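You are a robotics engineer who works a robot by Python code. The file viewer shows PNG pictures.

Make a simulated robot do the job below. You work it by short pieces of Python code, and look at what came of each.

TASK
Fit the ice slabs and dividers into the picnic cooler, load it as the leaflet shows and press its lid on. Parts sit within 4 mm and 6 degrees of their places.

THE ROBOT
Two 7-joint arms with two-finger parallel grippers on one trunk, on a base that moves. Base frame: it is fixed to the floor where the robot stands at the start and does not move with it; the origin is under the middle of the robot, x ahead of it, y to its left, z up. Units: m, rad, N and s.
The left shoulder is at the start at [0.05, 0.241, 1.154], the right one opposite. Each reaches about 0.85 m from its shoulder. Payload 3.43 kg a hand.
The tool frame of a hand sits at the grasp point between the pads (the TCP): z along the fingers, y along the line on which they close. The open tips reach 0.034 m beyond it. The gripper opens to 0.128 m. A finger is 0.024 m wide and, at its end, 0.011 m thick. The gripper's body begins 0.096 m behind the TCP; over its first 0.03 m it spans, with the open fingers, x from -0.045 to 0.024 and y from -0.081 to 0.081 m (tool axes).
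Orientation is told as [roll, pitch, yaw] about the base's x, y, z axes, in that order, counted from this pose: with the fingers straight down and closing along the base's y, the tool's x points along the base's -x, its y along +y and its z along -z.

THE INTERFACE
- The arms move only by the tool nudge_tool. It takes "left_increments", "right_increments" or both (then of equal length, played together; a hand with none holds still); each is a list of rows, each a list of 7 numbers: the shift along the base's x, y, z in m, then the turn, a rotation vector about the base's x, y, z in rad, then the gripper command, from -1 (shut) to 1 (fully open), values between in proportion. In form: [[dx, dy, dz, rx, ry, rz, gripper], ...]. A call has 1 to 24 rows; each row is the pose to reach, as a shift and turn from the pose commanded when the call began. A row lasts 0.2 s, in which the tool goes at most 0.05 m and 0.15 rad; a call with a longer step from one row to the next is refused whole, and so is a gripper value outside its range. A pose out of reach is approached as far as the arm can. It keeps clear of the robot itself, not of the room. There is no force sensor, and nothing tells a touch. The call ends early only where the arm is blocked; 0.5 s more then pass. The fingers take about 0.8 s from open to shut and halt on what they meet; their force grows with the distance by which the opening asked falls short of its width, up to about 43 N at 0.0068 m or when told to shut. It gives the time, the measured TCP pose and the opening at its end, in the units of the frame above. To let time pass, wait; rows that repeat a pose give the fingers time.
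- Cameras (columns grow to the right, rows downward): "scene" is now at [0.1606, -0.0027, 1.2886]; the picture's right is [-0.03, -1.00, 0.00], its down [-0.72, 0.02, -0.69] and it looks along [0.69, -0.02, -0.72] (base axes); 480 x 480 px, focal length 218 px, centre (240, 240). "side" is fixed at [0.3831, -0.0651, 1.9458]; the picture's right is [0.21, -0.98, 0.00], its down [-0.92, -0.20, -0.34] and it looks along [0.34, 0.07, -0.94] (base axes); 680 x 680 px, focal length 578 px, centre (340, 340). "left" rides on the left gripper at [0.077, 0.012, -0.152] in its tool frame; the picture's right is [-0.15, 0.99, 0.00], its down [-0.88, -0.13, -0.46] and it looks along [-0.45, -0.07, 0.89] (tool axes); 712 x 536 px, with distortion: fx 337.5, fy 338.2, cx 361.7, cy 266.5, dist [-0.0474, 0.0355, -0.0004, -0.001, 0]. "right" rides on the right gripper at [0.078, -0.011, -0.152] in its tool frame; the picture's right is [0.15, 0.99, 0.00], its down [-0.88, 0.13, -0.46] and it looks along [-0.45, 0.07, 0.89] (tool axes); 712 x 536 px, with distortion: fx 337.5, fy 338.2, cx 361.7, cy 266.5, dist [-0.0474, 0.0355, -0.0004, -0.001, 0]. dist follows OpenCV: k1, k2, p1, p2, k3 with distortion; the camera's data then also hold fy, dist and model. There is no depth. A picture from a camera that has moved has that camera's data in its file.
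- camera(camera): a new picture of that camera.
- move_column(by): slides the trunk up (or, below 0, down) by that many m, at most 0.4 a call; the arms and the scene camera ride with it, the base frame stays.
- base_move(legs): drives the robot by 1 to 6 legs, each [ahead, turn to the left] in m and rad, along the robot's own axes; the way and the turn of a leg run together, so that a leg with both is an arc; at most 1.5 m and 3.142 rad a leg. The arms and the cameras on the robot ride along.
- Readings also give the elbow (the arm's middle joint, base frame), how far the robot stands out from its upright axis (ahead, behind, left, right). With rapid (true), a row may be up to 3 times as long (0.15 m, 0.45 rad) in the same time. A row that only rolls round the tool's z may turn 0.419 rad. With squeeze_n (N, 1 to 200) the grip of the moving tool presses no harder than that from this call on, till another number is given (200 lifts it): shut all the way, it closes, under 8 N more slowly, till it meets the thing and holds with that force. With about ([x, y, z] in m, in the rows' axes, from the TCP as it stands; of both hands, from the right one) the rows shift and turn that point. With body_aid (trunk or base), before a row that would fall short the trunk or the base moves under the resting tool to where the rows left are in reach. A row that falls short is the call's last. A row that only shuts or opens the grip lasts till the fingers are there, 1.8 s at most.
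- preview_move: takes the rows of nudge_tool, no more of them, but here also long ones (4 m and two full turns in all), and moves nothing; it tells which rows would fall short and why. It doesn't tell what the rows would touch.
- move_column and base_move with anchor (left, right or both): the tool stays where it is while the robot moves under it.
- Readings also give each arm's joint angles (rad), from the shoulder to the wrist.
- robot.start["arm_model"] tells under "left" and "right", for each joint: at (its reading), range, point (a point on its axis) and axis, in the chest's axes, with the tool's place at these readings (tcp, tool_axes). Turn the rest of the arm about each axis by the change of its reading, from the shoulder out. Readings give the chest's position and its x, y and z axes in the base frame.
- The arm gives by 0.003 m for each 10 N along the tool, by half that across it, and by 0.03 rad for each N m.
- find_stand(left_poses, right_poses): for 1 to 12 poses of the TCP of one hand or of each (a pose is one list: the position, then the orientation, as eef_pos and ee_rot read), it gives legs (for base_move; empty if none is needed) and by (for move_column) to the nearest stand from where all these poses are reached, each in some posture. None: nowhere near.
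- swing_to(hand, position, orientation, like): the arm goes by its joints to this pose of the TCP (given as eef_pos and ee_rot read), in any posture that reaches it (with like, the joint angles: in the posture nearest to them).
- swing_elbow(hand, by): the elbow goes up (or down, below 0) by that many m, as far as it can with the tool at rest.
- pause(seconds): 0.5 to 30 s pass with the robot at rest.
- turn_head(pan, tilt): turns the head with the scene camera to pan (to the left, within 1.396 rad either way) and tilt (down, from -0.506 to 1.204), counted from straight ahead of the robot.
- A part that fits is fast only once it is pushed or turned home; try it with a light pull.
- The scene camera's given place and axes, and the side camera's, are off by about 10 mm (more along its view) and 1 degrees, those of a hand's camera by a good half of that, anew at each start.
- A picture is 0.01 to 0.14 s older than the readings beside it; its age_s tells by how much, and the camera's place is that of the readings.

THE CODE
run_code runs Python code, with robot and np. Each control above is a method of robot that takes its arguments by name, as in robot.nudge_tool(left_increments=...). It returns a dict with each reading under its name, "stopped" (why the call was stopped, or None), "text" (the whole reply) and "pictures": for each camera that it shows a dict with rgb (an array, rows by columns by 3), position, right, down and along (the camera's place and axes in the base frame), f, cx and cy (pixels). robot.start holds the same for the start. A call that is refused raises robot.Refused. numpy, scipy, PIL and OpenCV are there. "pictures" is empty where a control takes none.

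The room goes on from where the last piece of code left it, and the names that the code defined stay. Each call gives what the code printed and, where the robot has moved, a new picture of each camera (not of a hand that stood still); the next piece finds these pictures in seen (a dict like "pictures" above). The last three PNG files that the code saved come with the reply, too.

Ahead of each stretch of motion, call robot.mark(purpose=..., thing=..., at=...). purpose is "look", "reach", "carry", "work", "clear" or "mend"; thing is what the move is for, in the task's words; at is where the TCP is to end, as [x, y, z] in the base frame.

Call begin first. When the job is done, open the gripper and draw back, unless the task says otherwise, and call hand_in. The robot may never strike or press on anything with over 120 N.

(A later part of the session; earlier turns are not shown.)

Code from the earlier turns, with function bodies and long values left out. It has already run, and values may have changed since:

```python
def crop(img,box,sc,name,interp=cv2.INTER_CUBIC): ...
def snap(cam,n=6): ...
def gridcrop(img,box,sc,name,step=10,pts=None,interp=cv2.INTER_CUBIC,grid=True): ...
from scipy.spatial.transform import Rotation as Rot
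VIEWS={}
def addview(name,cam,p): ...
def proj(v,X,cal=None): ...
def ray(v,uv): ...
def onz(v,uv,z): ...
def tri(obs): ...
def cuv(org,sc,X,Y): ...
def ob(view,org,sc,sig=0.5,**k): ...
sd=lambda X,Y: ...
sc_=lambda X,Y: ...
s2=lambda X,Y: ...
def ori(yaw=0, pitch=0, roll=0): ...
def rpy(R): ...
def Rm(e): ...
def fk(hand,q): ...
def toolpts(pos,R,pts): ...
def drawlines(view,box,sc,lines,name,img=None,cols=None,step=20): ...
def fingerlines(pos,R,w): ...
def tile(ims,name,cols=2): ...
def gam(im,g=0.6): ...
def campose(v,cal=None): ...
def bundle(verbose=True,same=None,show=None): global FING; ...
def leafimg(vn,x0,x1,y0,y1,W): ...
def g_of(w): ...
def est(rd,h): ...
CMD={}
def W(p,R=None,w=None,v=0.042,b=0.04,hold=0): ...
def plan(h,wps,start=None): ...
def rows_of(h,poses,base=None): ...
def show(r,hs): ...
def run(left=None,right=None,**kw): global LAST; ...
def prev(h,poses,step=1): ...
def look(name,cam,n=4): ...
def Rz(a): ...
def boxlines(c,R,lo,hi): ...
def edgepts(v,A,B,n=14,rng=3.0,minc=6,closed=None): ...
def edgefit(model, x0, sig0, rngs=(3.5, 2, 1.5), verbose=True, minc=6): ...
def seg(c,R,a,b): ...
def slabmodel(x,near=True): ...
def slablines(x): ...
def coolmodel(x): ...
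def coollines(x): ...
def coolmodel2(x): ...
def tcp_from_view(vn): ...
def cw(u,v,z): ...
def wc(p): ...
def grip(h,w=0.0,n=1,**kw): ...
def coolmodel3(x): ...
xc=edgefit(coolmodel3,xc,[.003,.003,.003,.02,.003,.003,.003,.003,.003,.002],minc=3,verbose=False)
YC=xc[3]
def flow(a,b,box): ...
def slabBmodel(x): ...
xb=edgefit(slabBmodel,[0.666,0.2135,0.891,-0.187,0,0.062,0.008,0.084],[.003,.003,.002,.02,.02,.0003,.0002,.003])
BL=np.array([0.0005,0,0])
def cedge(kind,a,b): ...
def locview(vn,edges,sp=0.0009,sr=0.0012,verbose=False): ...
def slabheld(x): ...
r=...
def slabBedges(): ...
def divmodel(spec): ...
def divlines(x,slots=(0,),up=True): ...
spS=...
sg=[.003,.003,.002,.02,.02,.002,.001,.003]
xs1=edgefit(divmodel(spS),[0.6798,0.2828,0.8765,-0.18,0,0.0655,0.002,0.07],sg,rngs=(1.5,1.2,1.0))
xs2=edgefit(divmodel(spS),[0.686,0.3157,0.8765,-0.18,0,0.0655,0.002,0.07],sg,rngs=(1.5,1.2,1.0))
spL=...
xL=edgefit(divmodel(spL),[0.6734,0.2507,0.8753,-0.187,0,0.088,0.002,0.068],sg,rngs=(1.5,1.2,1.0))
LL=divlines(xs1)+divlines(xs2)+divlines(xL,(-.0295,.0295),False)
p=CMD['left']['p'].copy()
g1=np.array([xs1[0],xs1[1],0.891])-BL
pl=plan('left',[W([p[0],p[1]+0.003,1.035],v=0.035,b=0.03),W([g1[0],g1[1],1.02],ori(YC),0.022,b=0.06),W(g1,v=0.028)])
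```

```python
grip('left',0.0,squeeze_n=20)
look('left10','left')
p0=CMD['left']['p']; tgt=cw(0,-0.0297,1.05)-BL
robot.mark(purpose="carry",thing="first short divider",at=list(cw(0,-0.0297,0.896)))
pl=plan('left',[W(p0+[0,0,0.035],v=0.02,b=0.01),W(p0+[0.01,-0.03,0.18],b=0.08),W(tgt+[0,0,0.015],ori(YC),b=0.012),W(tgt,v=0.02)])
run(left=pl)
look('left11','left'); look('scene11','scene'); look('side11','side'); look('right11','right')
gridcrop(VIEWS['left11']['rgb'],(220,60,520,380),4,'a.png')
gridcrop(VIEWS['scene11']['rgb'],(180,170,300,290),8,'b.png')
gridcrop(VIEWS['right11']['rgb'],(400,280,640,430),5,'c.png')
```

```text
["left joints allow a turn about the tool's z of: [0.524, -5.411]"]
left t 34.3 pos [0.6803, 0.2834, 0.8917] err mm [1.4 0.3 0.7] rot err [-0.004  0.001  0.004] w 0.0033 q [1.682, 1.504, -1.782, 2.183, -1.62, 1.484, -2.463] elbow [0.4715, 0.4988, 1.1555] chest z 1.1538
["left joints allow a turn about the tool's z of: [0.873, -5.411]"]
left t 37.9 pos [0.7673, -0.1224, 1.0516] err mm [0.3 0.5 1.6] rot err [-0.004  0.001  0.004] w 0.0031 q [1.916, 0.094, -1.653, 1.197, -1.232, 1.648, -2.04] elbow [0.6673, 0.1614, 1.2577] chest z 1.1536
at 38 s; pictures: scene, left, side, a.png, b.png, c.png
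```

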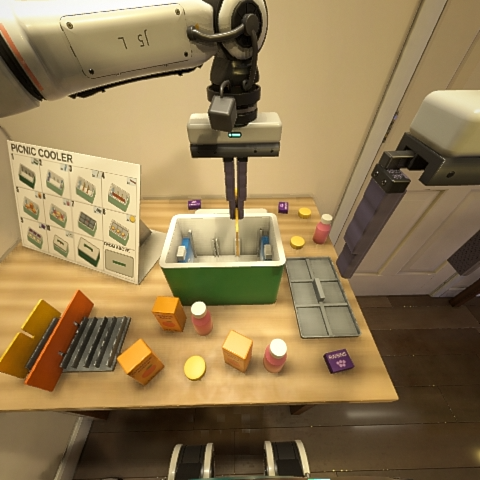

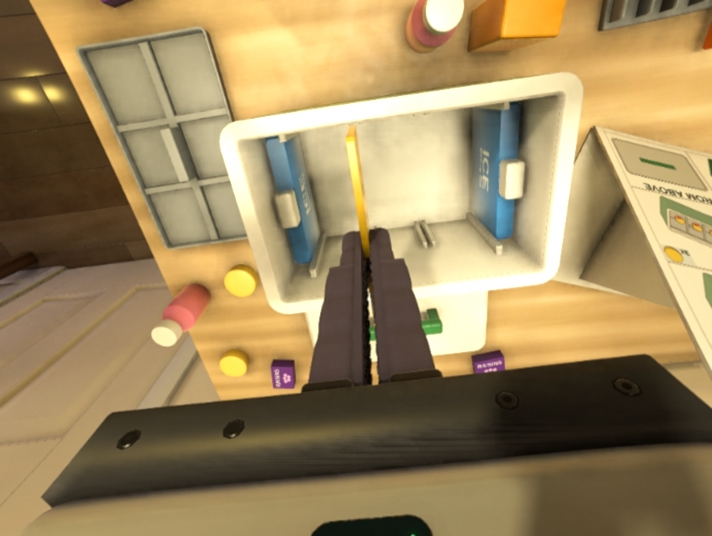

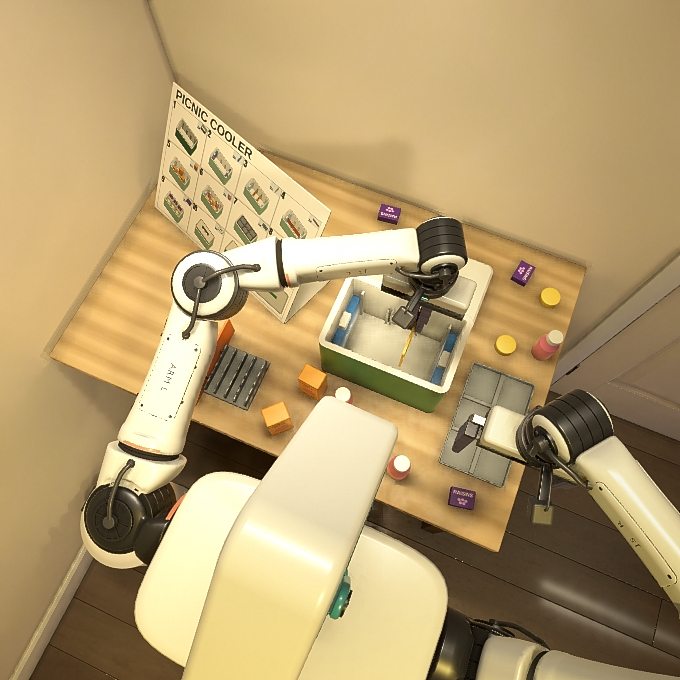

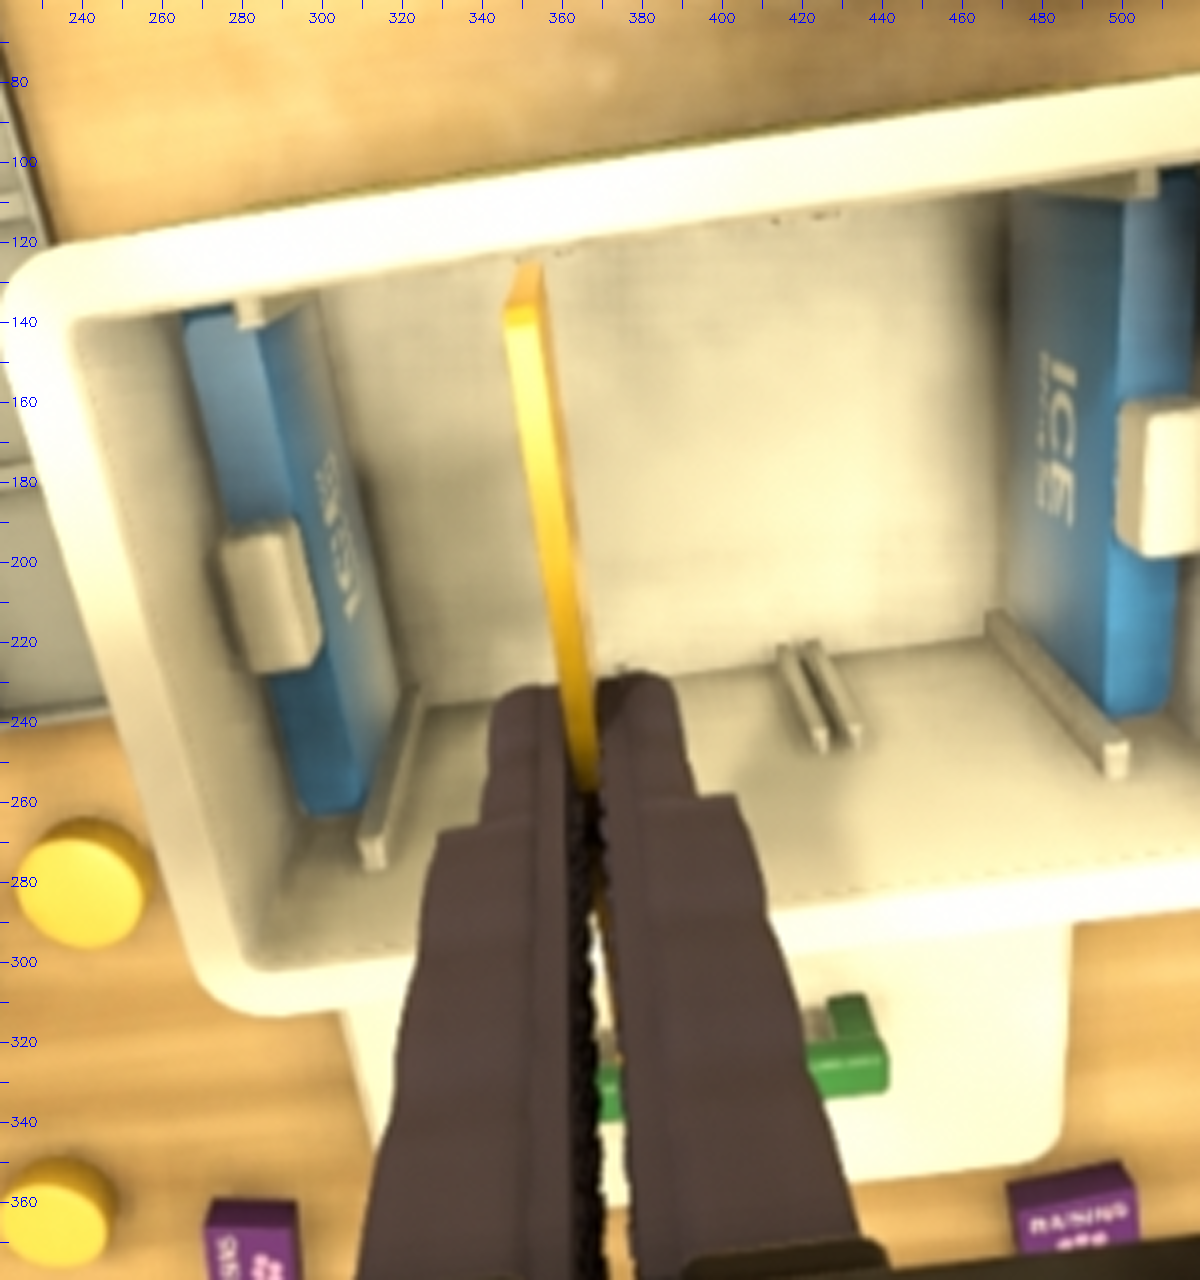

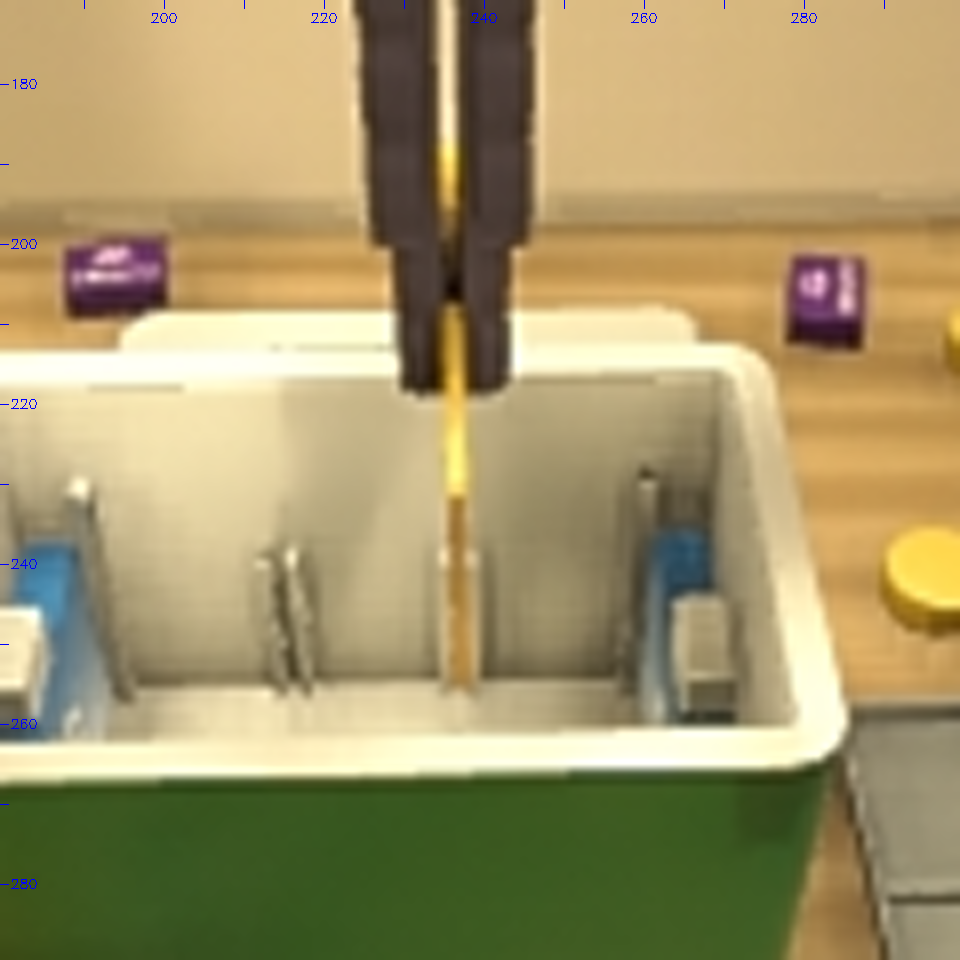

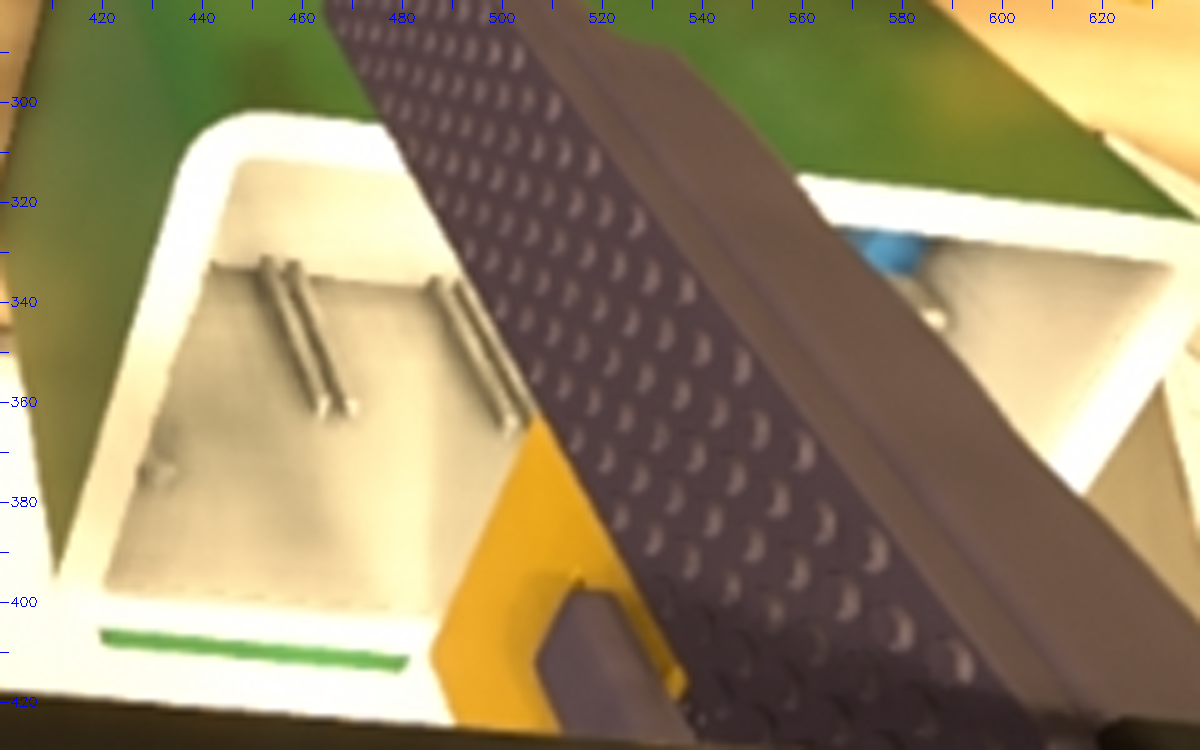

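```python
ALLRIM=[('oF',-.1,-.04),('oF',-.02,.1),('iF',-.08,-.04),('iF',0,.08),('oL',-.06,.06),('iL',-.06,.06),('oR',-.06,.06),('iR',-.06,.06),('iB',.02,.1),('oB',.07,.11),('oB',-.11,-.095),('iB',-.105,-.08)]
locview('left11',ALLRIM+[('fB',.04,.08),('fB',-.01,.02)],verbose=True)
SCE=[('oF',-.1,.1),('oL',-.06,.06),('iL',-.06,.06),('oR',-.06,.06),('iR',-.06,.06),('iB',0,.1),('bF',-.1,.03),('fB',-.08,-.04),('fB',.04,.08)]
RTE=[('oF',-.105,-.08),('oF',.02,.1),('oR',-.06,.06),('iR',-.04,.05),('bF',-.105,-.05),('bF',.03,.09),('bR',-.06,.06)]
locview('scene11',SCE); locview('right11',RTE)
def helddiv(n,extra=True):
    def model(x):
        c=np.array(x[:3]); R=Rz(x[3])@Rot.from_rotvec([x[4],x[5],0]).as_matrix(); hw,ht,Hh=0.0658,0.0021,0.07; E=[]
        def e(v,a,b,w=1): E.append((v+n,)+seg(c,R,a,b)+(w,))
        e('left',[-.06,-ht,0],[-.02,-ht,0]); e('left',[-.06,ht,0],[-.02,ht,0],.5); e('left',[-hw,-ht,-.005],[-hw,-ht,-.06],.7); e('left',[-hw,ht,-.02],[-hw,ht,-.06],.7)
        e('left',[-hw,-.001,0],[-hw,.001,0],.4)
        for s in (-1,1):
            e('scene',[-hw,s*ht,-.005],[-hw,s*ht,-.06],.5); e('scene',[-.06,s*ht,0],[-.03,s*ht,0],.5)
        if extra: e('right',[0,-ht,-Hh],[.06,-ht,-Hh],.7); e('right',[hw,-ht,-.065],[hw,-ht,-.05],.7)
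        return E
    return model
def report(x,Hh=0.07,hw=0.0658):
    R=Rz(x[3])@Rot.from_rotvec([x[4],x[5],0]).as_matrix()
    print('top',wc(x[:3]),'bottom ends',wc(toolpts(x[:3],R,[-hw,0,-Hh])),wc(toolpts(x[:3],R,[hw,0,-Hh])),'yaw diff',round(x[3]-YC,4))
tv=tcp_from_view('left11'); print('tcp',wc(tv[2]),tv[1],wc(CMD['left']['p']))
xh=edgefit(helddiv('11'),[*(tv[2]-[0,0,0.0143]),YC+0.003,-0.003,0.001],[.001,.001,.001,.005,.005,.005],rngs=(2,1.5,1.2)); report(xh)
drawlines('left11',(220,60,600,330),3,coollines(xc)+divlines([*xh[:5],.0658,.0021,.07]),'a.png')
drawlines('right11',(470,350,560,430),8,divlines([*xh[:5],.0658,.0021,.07]),'b.png')
```

```text
x [-0.0007  0.0018  0.0002  0.0004 -0.0006  0.0002] 
sd [0.2 0.2 0.3 1.1 1.1 1. ] 
res [('left11', 14, 0.0), ('left11', 14, -0.3), ('left11', 12, 1.1), ('left11', 6, -0.9), ('left11', 14, 0.1), ('left11', 10, -1.1), ('left11', 14, 0.1), ('left11', 14, -0.8), ('left11', 14, -0.1), ('left11', 14, 0.1), ('left11', 14, 0.1), ('left11', 14, -0.7), ('left11', 14, 0.3), ('left11', 14, 0.4)]
left11 d [-0.7  1.8  0.2  0.4 -0.6  0.2]
scene11 d [ 0.3 -0.1 -0.1 -0.  -0.2 -0.1]
right11 d [ 0.2 -0.3 -0.2  0.  -0.4 -0.3]
tcp [-0.0013 -0.0289  1.0517] [-0.0039  0.0008 -0.1813] [-0.0005 -0.0298  1.05  ]
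x [ 0.7664 -0.1218  1.038  -0.1826  0.0002  0.0005] 
sd [0.3 0.2 0.8 3.8 4.  4.7] 
res [('left11', 14, -0.1), ('left11', 14, -0.7), ('left11', 14, -0.2), ('left11', 12, -0.4), ('left11', 14, 0.2), ('scene11', 8, -0.1), ('scene11', 14, -0.2), ('scene11', 11, 0.3), ('scene11', 14, -0.3), ('right11', 14, 0.5), ('right11', 14, 0.2)]
top [-0.0013 -0.0289  1.038 ] bottom ends [-0.0671 -0.0291  0.9681] [ 0.0645 -0.0285  0.968 ] yaw diff 0.0046
at 38 s; pictures: a.png, b.png
```

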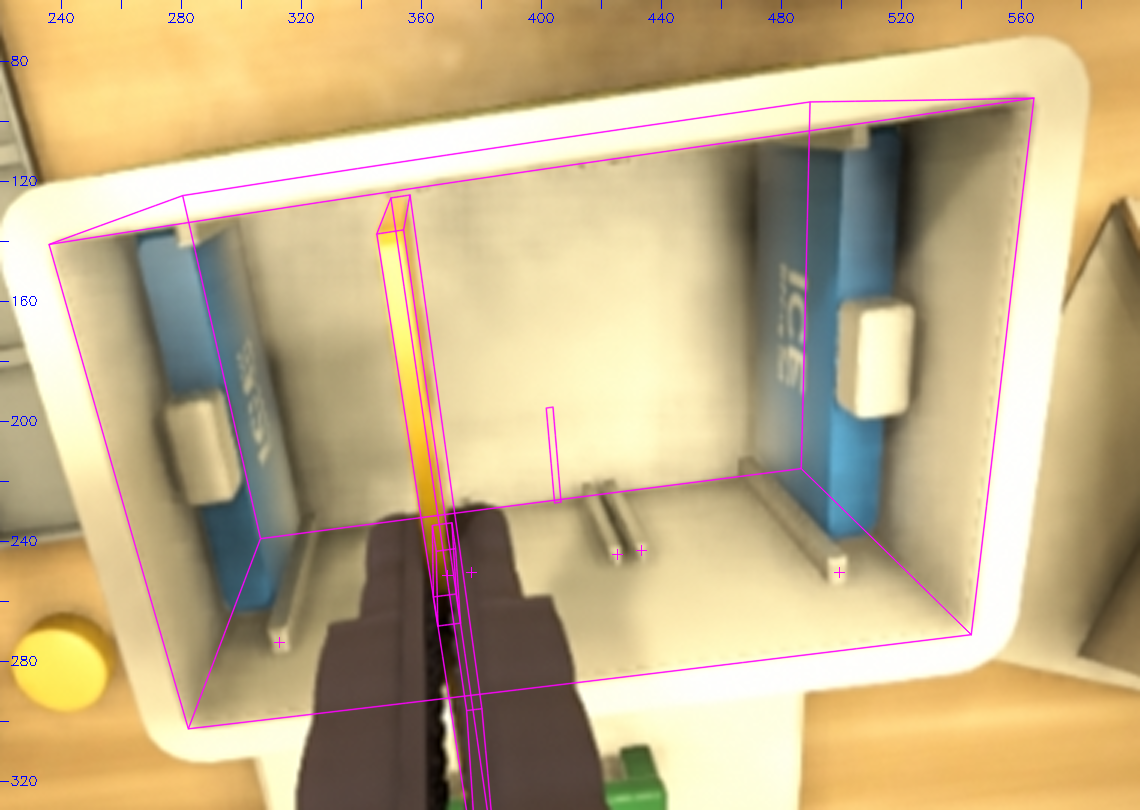

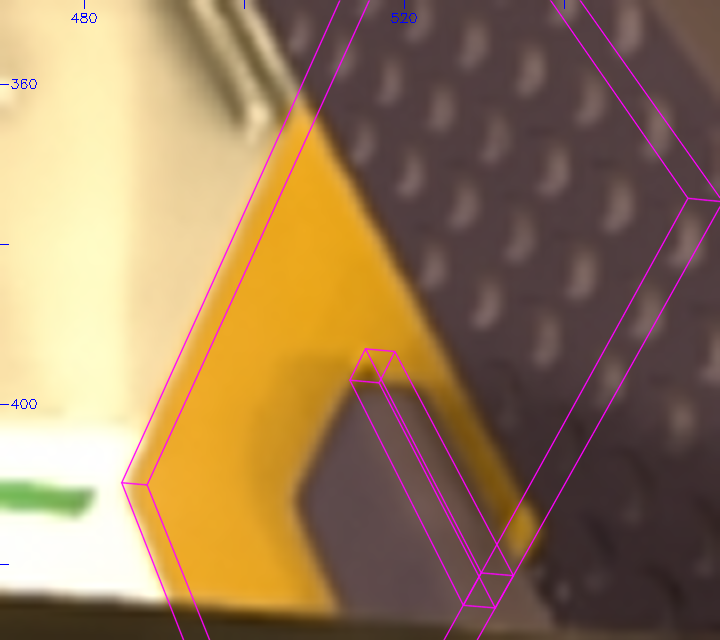

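```python
IU,IV=0.068,0.1129
p=CMD['left']['p']+Rz(YC)@np.array([0.0012,-0.0007,0])
robot.mark(purpose="carry",thing="first short divider",at=[p[0],p[1],0.896])
r=run(left=plan('left',[W([p[0],p[1],1.045],ori(YC-0.004),v=0.01,b=0.002),W([p[0],p[1],0.975],v=0.022),W([p[0],p[1],0.956],v=0.01)]))
look('left12','left'); look('scene12','scene'); look('right12','right')
gridcrop(VIEWS['left12']['rgb'],(280,60,480,300),5,'a.png')
gridcrop(VIEWS['scene12']['rgb'],(180,190,300,290),8,'b.png')
gridcrop(VIEWS['right12']['rgb'],(400,280,560,430),6,'c.png')
```

```text
["left joints allow a turn about the tool's z of: [0.873, -5.411]"]
left t 39.6 pos [0.7684, -0.1231, 0.9567] err mm [0.3 0.7 0.7] rot err [0.    0.001 0.002] w 0.0031 q [1.768, 0.117, -1.731, 1.292, -1.344, 1.492, -2.0] elbow [0.6757, 0.1625, 1.2103] chest z 1.1536
at 40 s; pictures: scene, left, side, a.png, b.png, c.png
```

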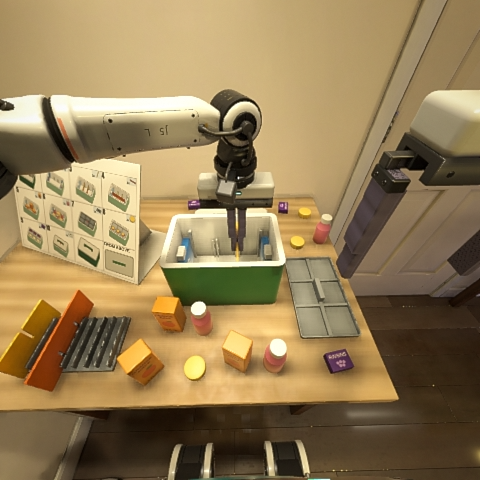

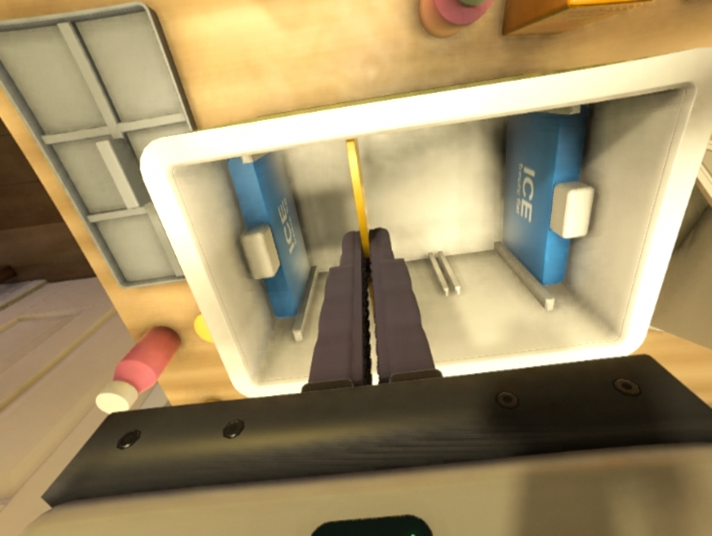

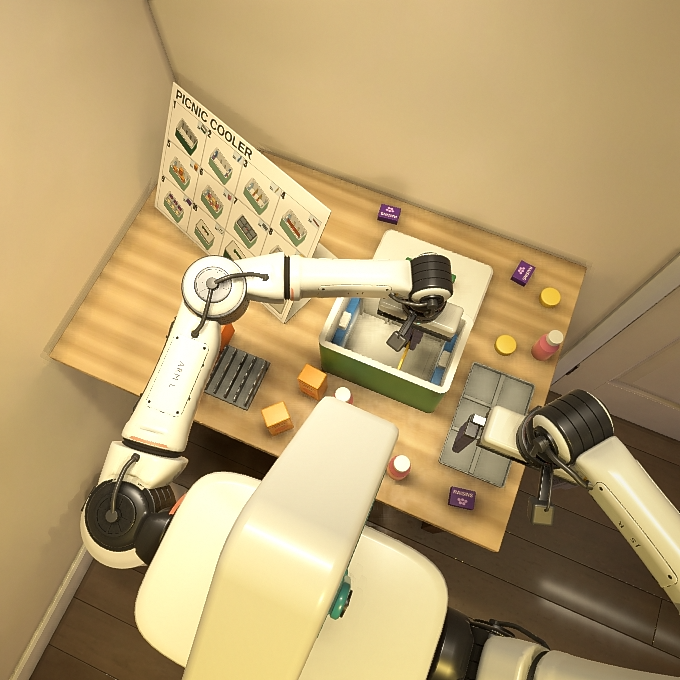

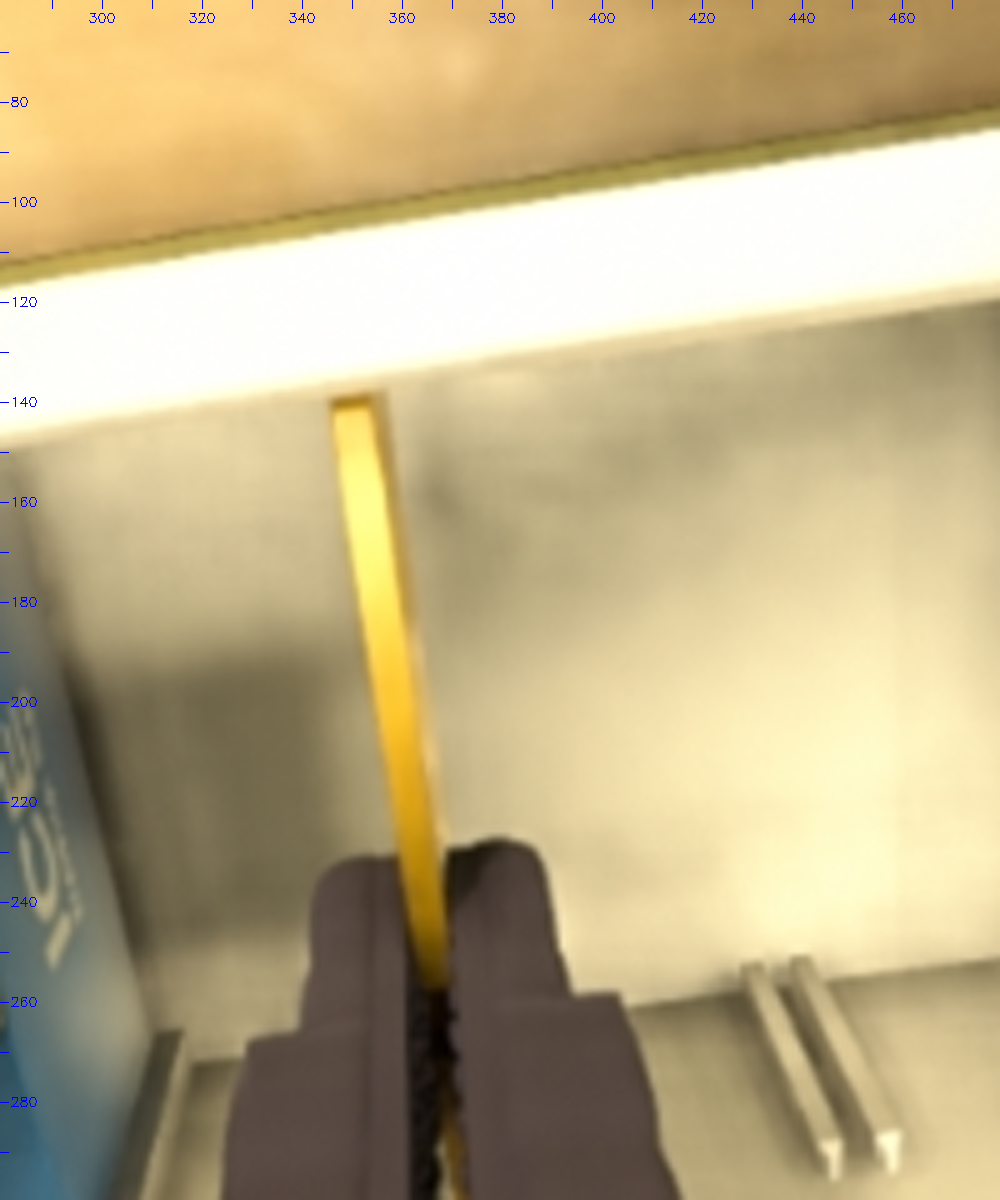

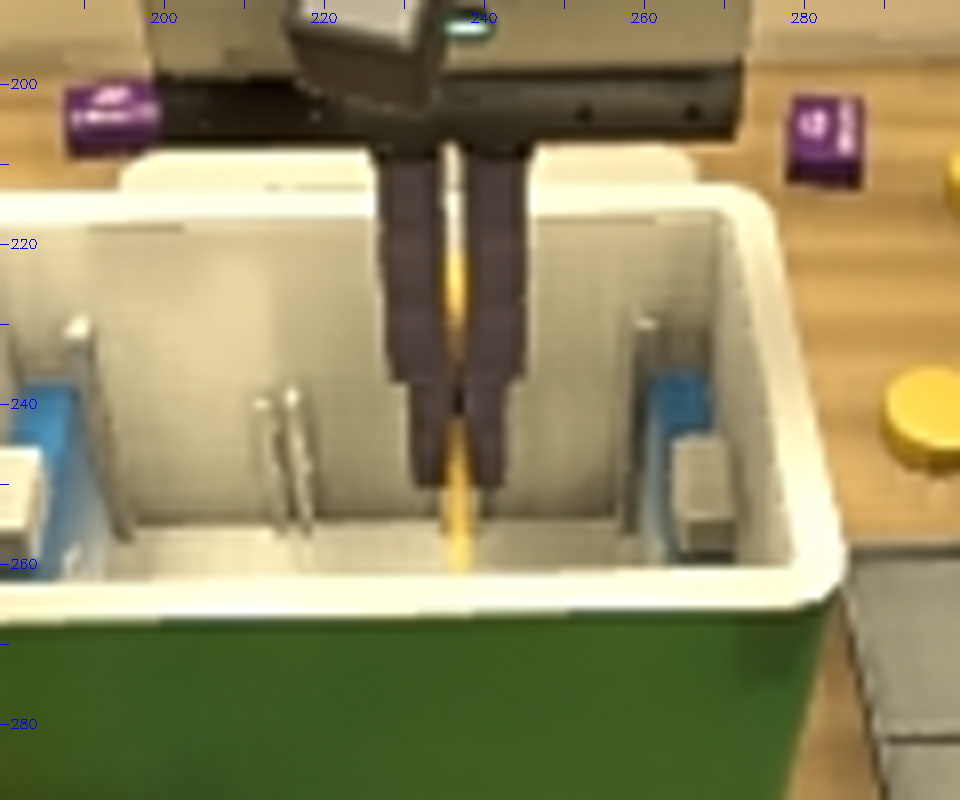

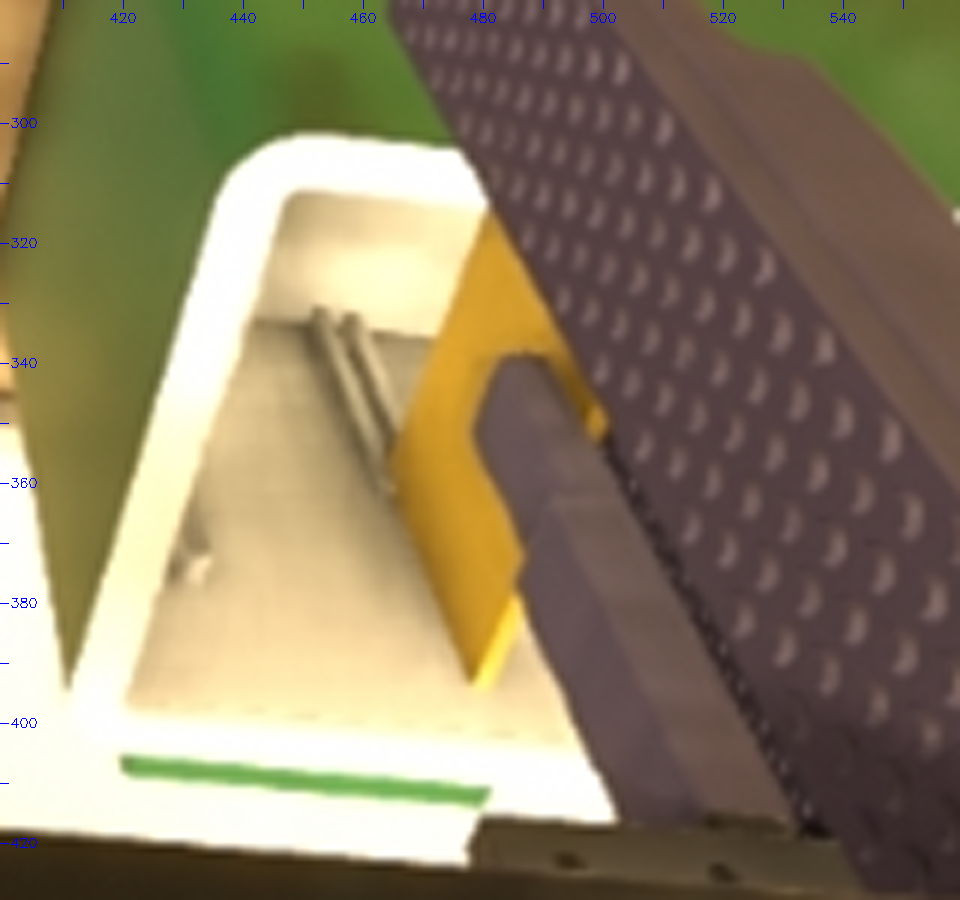

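```python
p=CMD['left']['p'].copy()
robot.mark(purpose="work",thing="first short divider",at=[p[0],p[1],0.895])
r=run(left=plan('left',[W([p[0],p[1],0.905],v=0.02),W([p[0],p[1],0.892],v=0.008)]))
look('left13','left'); look('right13','right')
gridcrop(VIEWS['left13']['rgb'],(280,60,480,300),4,'a.png')
gridcrop(VIEWS['right13']['rgb'],(400,280,560,430),5,'c.png')
```

```text
["left joints allow a turn about the tool's z of: [0.873, -5.236]"]
left t 41.1 pos [0.7682, -0.1228, 0.895] err mm [0.1 1.  3. ] rot err [0.    0.001 0.002] w 0.0031 q [1.681, 0.103, -1.808, 1.29, -1.4, 1.386, -1.993] elbow [0.6842, 0.16, 1.1809] chest z 1.1539
at 41 s; pictures: scene, left, side, a.png, c.png
```

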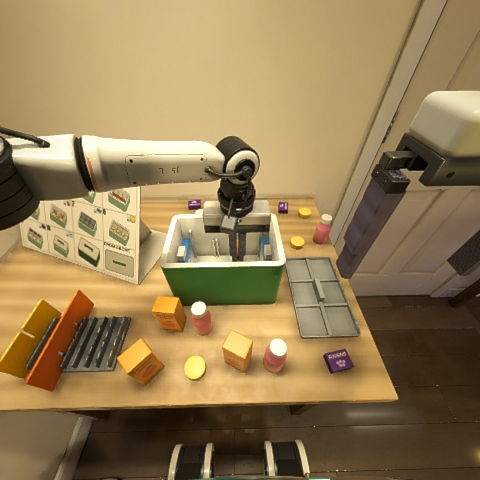

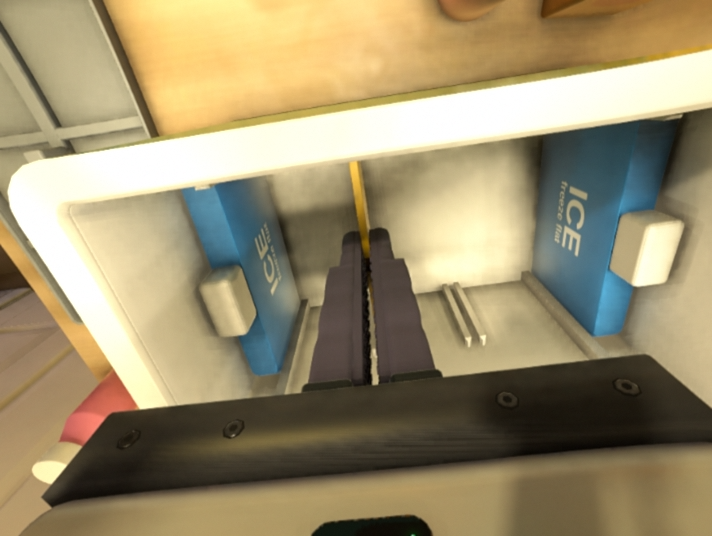

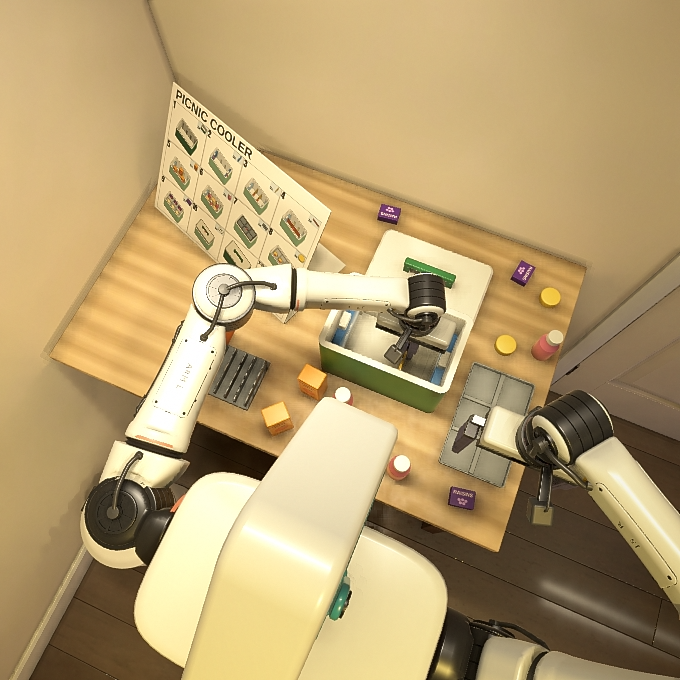

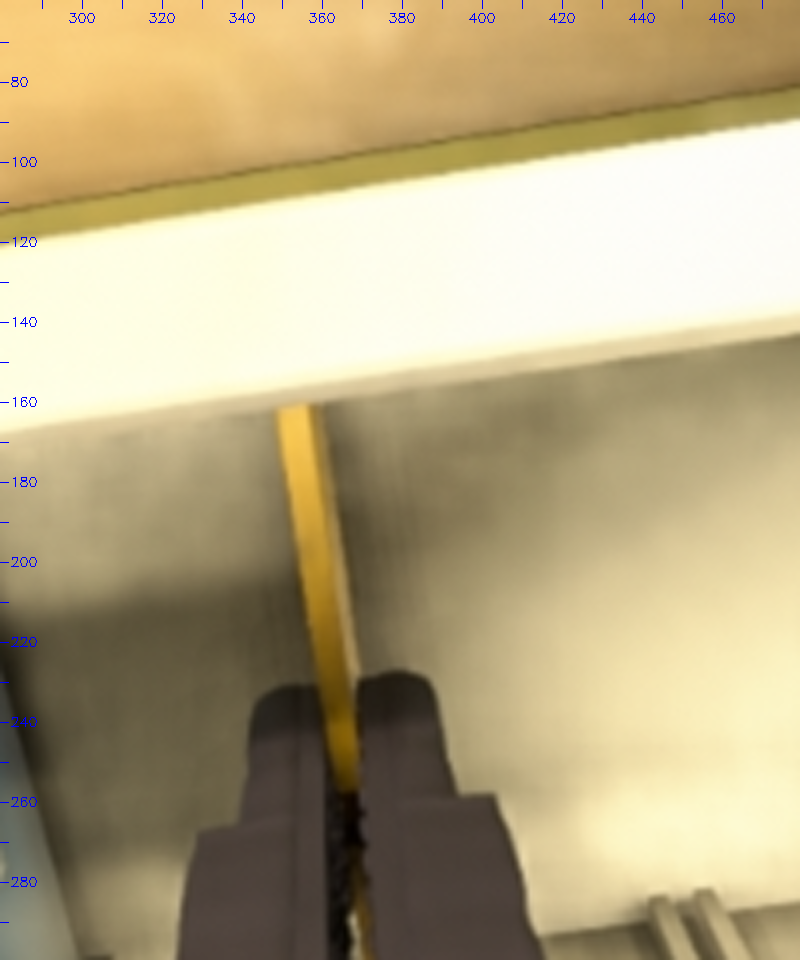

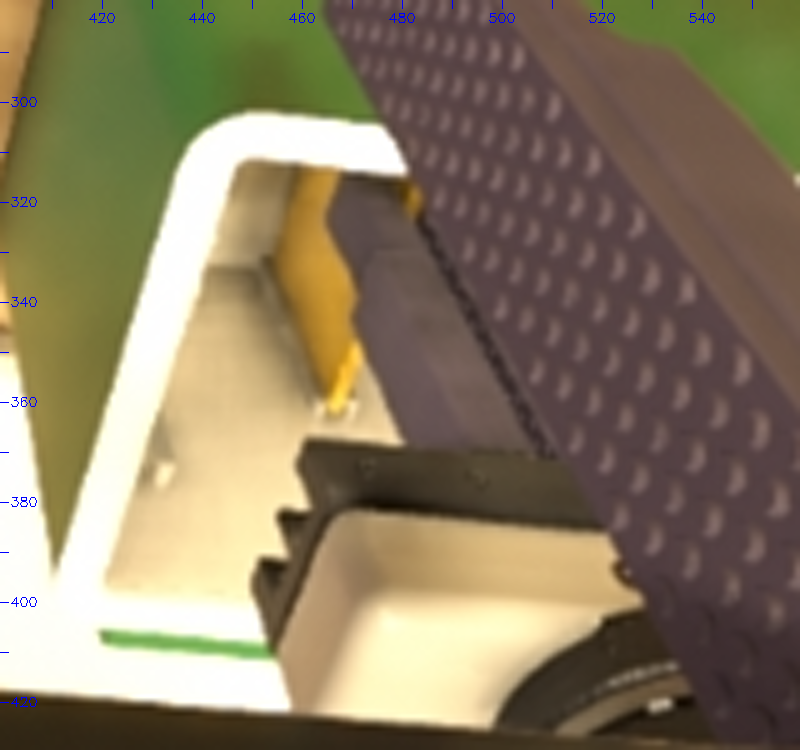

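```python
p=CMD['left']['p'].copy()
robot.mark(purpose="clear",thing="first short divider",at=[p[0],p[1],0.895])
run(left=[dict(CMD['left'],p=np.array([p[0],p[1],0.8945]),w=0.022)]*3)
g2=np.array([xs2[0],xs2[1],0.891])-BL
robot.mark(purpose="reach",thing="second short divider",at=list(g2))
run(left=plan('left',[W([p[0],p[1],1.03],v=0.035,b=0.035),W([g2[0],g2[1],1.02],ori(YC-0.002),0.022,b=0.06),W(g2,v=0.028)]))
look('left14','left'); look('scene14','scene'); look('side14','side')
drawlines('left14',(240,100,500,400),3,divlines(xs2)+divlines(xL,(-.0295,.0295),False),'a.png')
gridcrop(VIEWS['side14']['rgb'],(305,260,485,410),6,'b.png')
```

```text
["left joints allow a turn about the tool's z of: [0.873, -5.236]"]
left t 42.0 pos [0.7677, -0.124, 0.894] err mm [-0.4 -0.2 -0.5] rot err [0.    0.001 0.002] w 0.0222 q [1.679, 0.101, -1.808, 1.29, -1.401, 1.384, -1.991] elbow [0.6811, 0.1551, 1.1814] chest z 1.1536
["left joints allow a turn about the tool's z of: [0.349, -5.585]"]
left t 46.3 pos [0.6862, 0.3152, 0.8904] err mm [ 1.2 -0.2 -0.6] rot err [0.003 0.003 0.   ] w 0.0222 q [1.71, 1.56, -1.808, 2.122, -1.62, 1.487, -2.587] elbow [0.451, 0.5041, 1.1515] chest z 1.154
at 46 s; pictures: scene, left, side, a.png, b.png
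```

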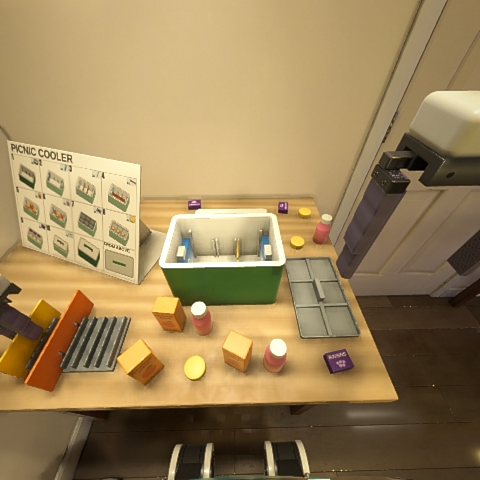

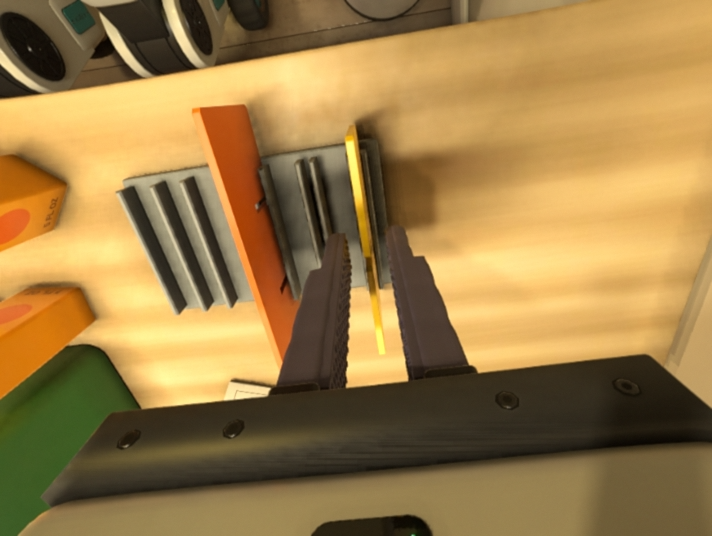

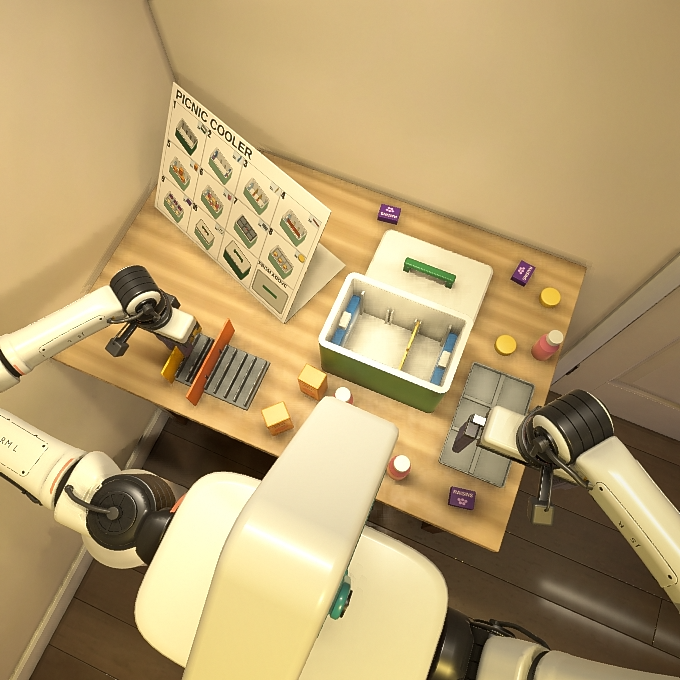

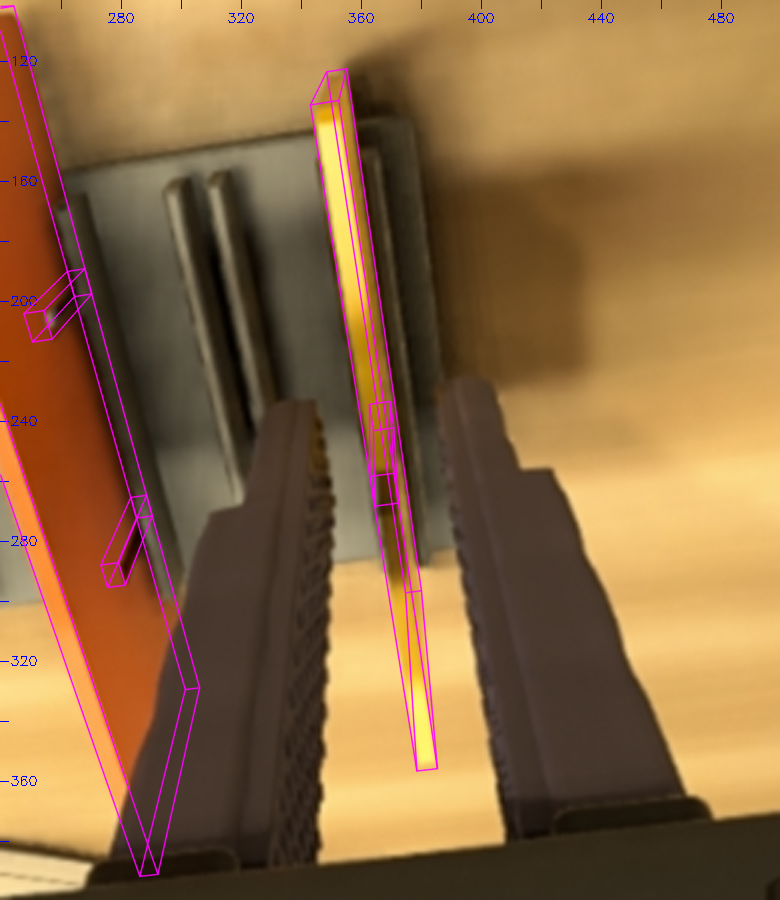

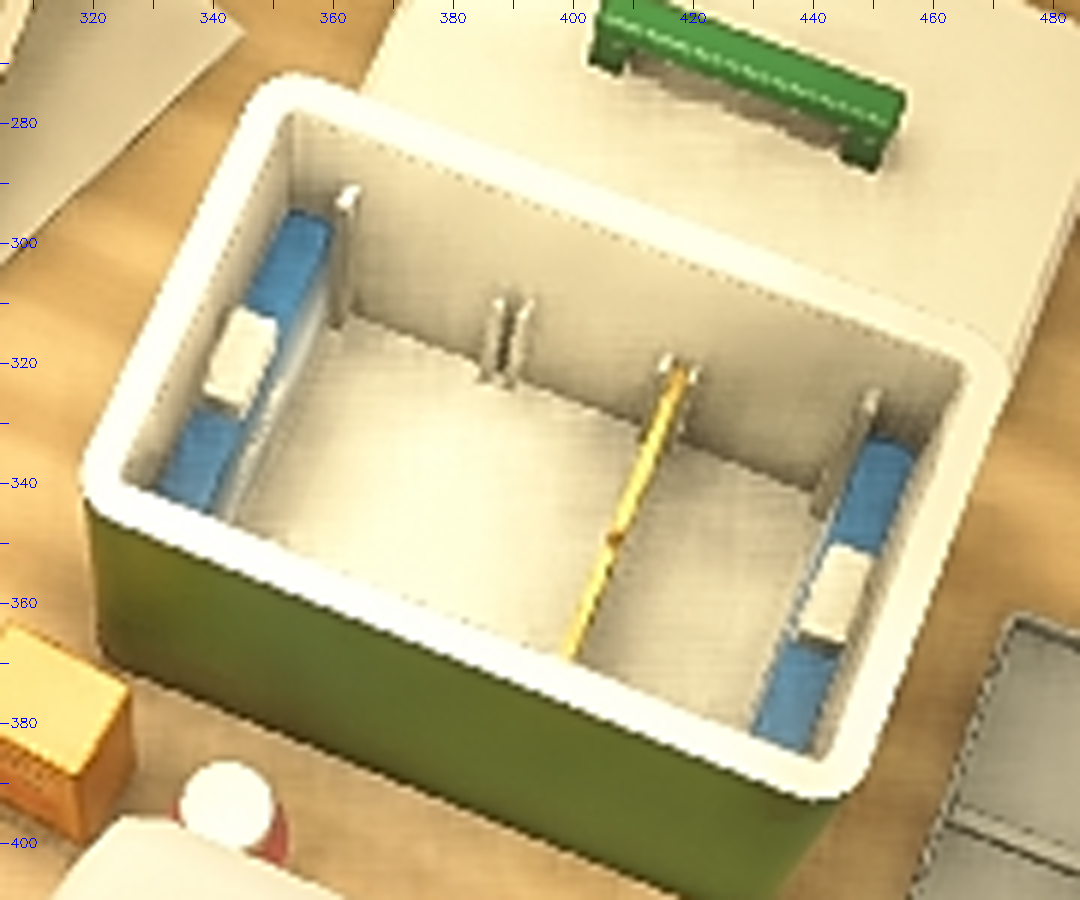

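```python
grip('left',0.0,squeeze_n=20)
p0=CMD['left']['p']; tgt=cw(0.0012,0.0295-0.0007,1.05)-BL
robot.mark(purpose="carry",thing="second short divider",at=list(cw(0,0.0295,0.895)))
run(left=plan('left',[W(p0+[0,0,0.035],v=0.02,b=0.01),W(p0+[0.01,-0.03,0.18],b=0.08),W(tgt+[0,0,0.015],ori(YC-0.004),b=0.012),W(tgt,v=0.02)]))
look('left15','left'); look('scene15','scene'); look('side15','side')
RIM2=[('oF',-.1,0.0),('oF',.05,.1),('iF',-.08,0),('oL',-.06,.06),('iL',-.06,.06),('oR',-.06,.06),('iR',-.06,.06),('iB',-.1,-.02),('iB',.08,.1),('fB',-.08,-.04)]
locview('left15',RIM2,sp=0.0012,verbose=True); locview('scene15',[e for e in SCE if e[0]!='iB']+[('iB',-.1,-.01)])
tv=tcp_from_view('left15'); print('tcp',wc(tv[2]),tv[1],wc(CMD['left']['p']))
xh=edgefit(helddiv('15',False),[*(tv[2]-[0,0,0.0137]),YC,0,0.001],[.001,.001,.001,.005,.005,.005],rngs=(2,1.5,1.2)); report(xh)
drawlines('left15',(160,60,540,340),3,coollines(xc)+divlines([*xh[:5],.0658,.0021,.07]),'a.png')
gridcrop(VIEWS['scene15']['rgb'],(160,170,300,290),7,'b.png')
```

```text
["left joints allow a turn about the tool's z of: [0.349, -5.585]"]
left t 47.9 pos [0.6855, 0.3154, 0.8902] err mm [ 0.5 -0.  -0.8] rot err [0.003 0.003 0.   ] w 0.0027 q [1.71, 1.562, -1.806, 2.124, -1.618, 1.491, -2.587] elbow [0.451, 0.5041, 1.1515] chest z 1.154
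["left joints allow a turn about the tool's z of: [0.873, -5.411]"]
left t 51.3 pos [0.7802, -0.0652, 1.05] err mm [1.1 0.4 0. ] rot err [0.002 0.001 0.002] w 0.0034 q [1.922, 0.267, -1.669, 1.342, -1.239, 1.644, -2.079] elbow [0.6657, 0.214, 1.2589] chest z 1.1535
x [-0.0008 -0.0001 -0.0001  0.     -0.0005 -0.0001] 
sd [0.2 0.2 0.3 1.2 1.1 1. ] 
res [('left15', 14, 0.0), ('left15', 14, -0.1), ('left15', 13, -1.1), ('left15', 14, 0.1), ('left15', 9, 0.3), ('left15', 14, -0.2), ('left15', 13, 0.2), ('left15', 13, 0.1), ('left15', 14, 0.1), ('left15', 13, 0.7)]
left15 d [-0.8 -0.1 -0.1  0.  -0.5 -0.1]
scene15 d [ 0.1 -0.1  0.2 -0.2 -0.3 -0. ]
tcp [-0.0003  0.0296  1.0499] [-0.0001  0.0009 -0.1883] [0.0007 0.0287 1.05  ]
x [ 0.7783 -0.0644  1.0361 -0.1873  0.0006  0.0008] 
sd [0.5 0.3 1.  4.5 4.5 4.9] 
res [('left15', 14, 0.1), ('left15', 11, -0.5), ('left15', 14, 0.1), ('left15', 11, -0.5), ('left15', 0, None), ('scene15', 12, -0.0), ('scene15', 14, -0.2), ('scene15', 14, 0.3), ('scene15', 14, -0.2)]
top [-0.0003  0.0298  1.0361] bottom ends [-0.0662  0.0298  0.9661] [0.0654 0.0298 0.966 ] yaw diff -0.0002
at 51 s; pictures: scene, left, side, a.png, b.png
```

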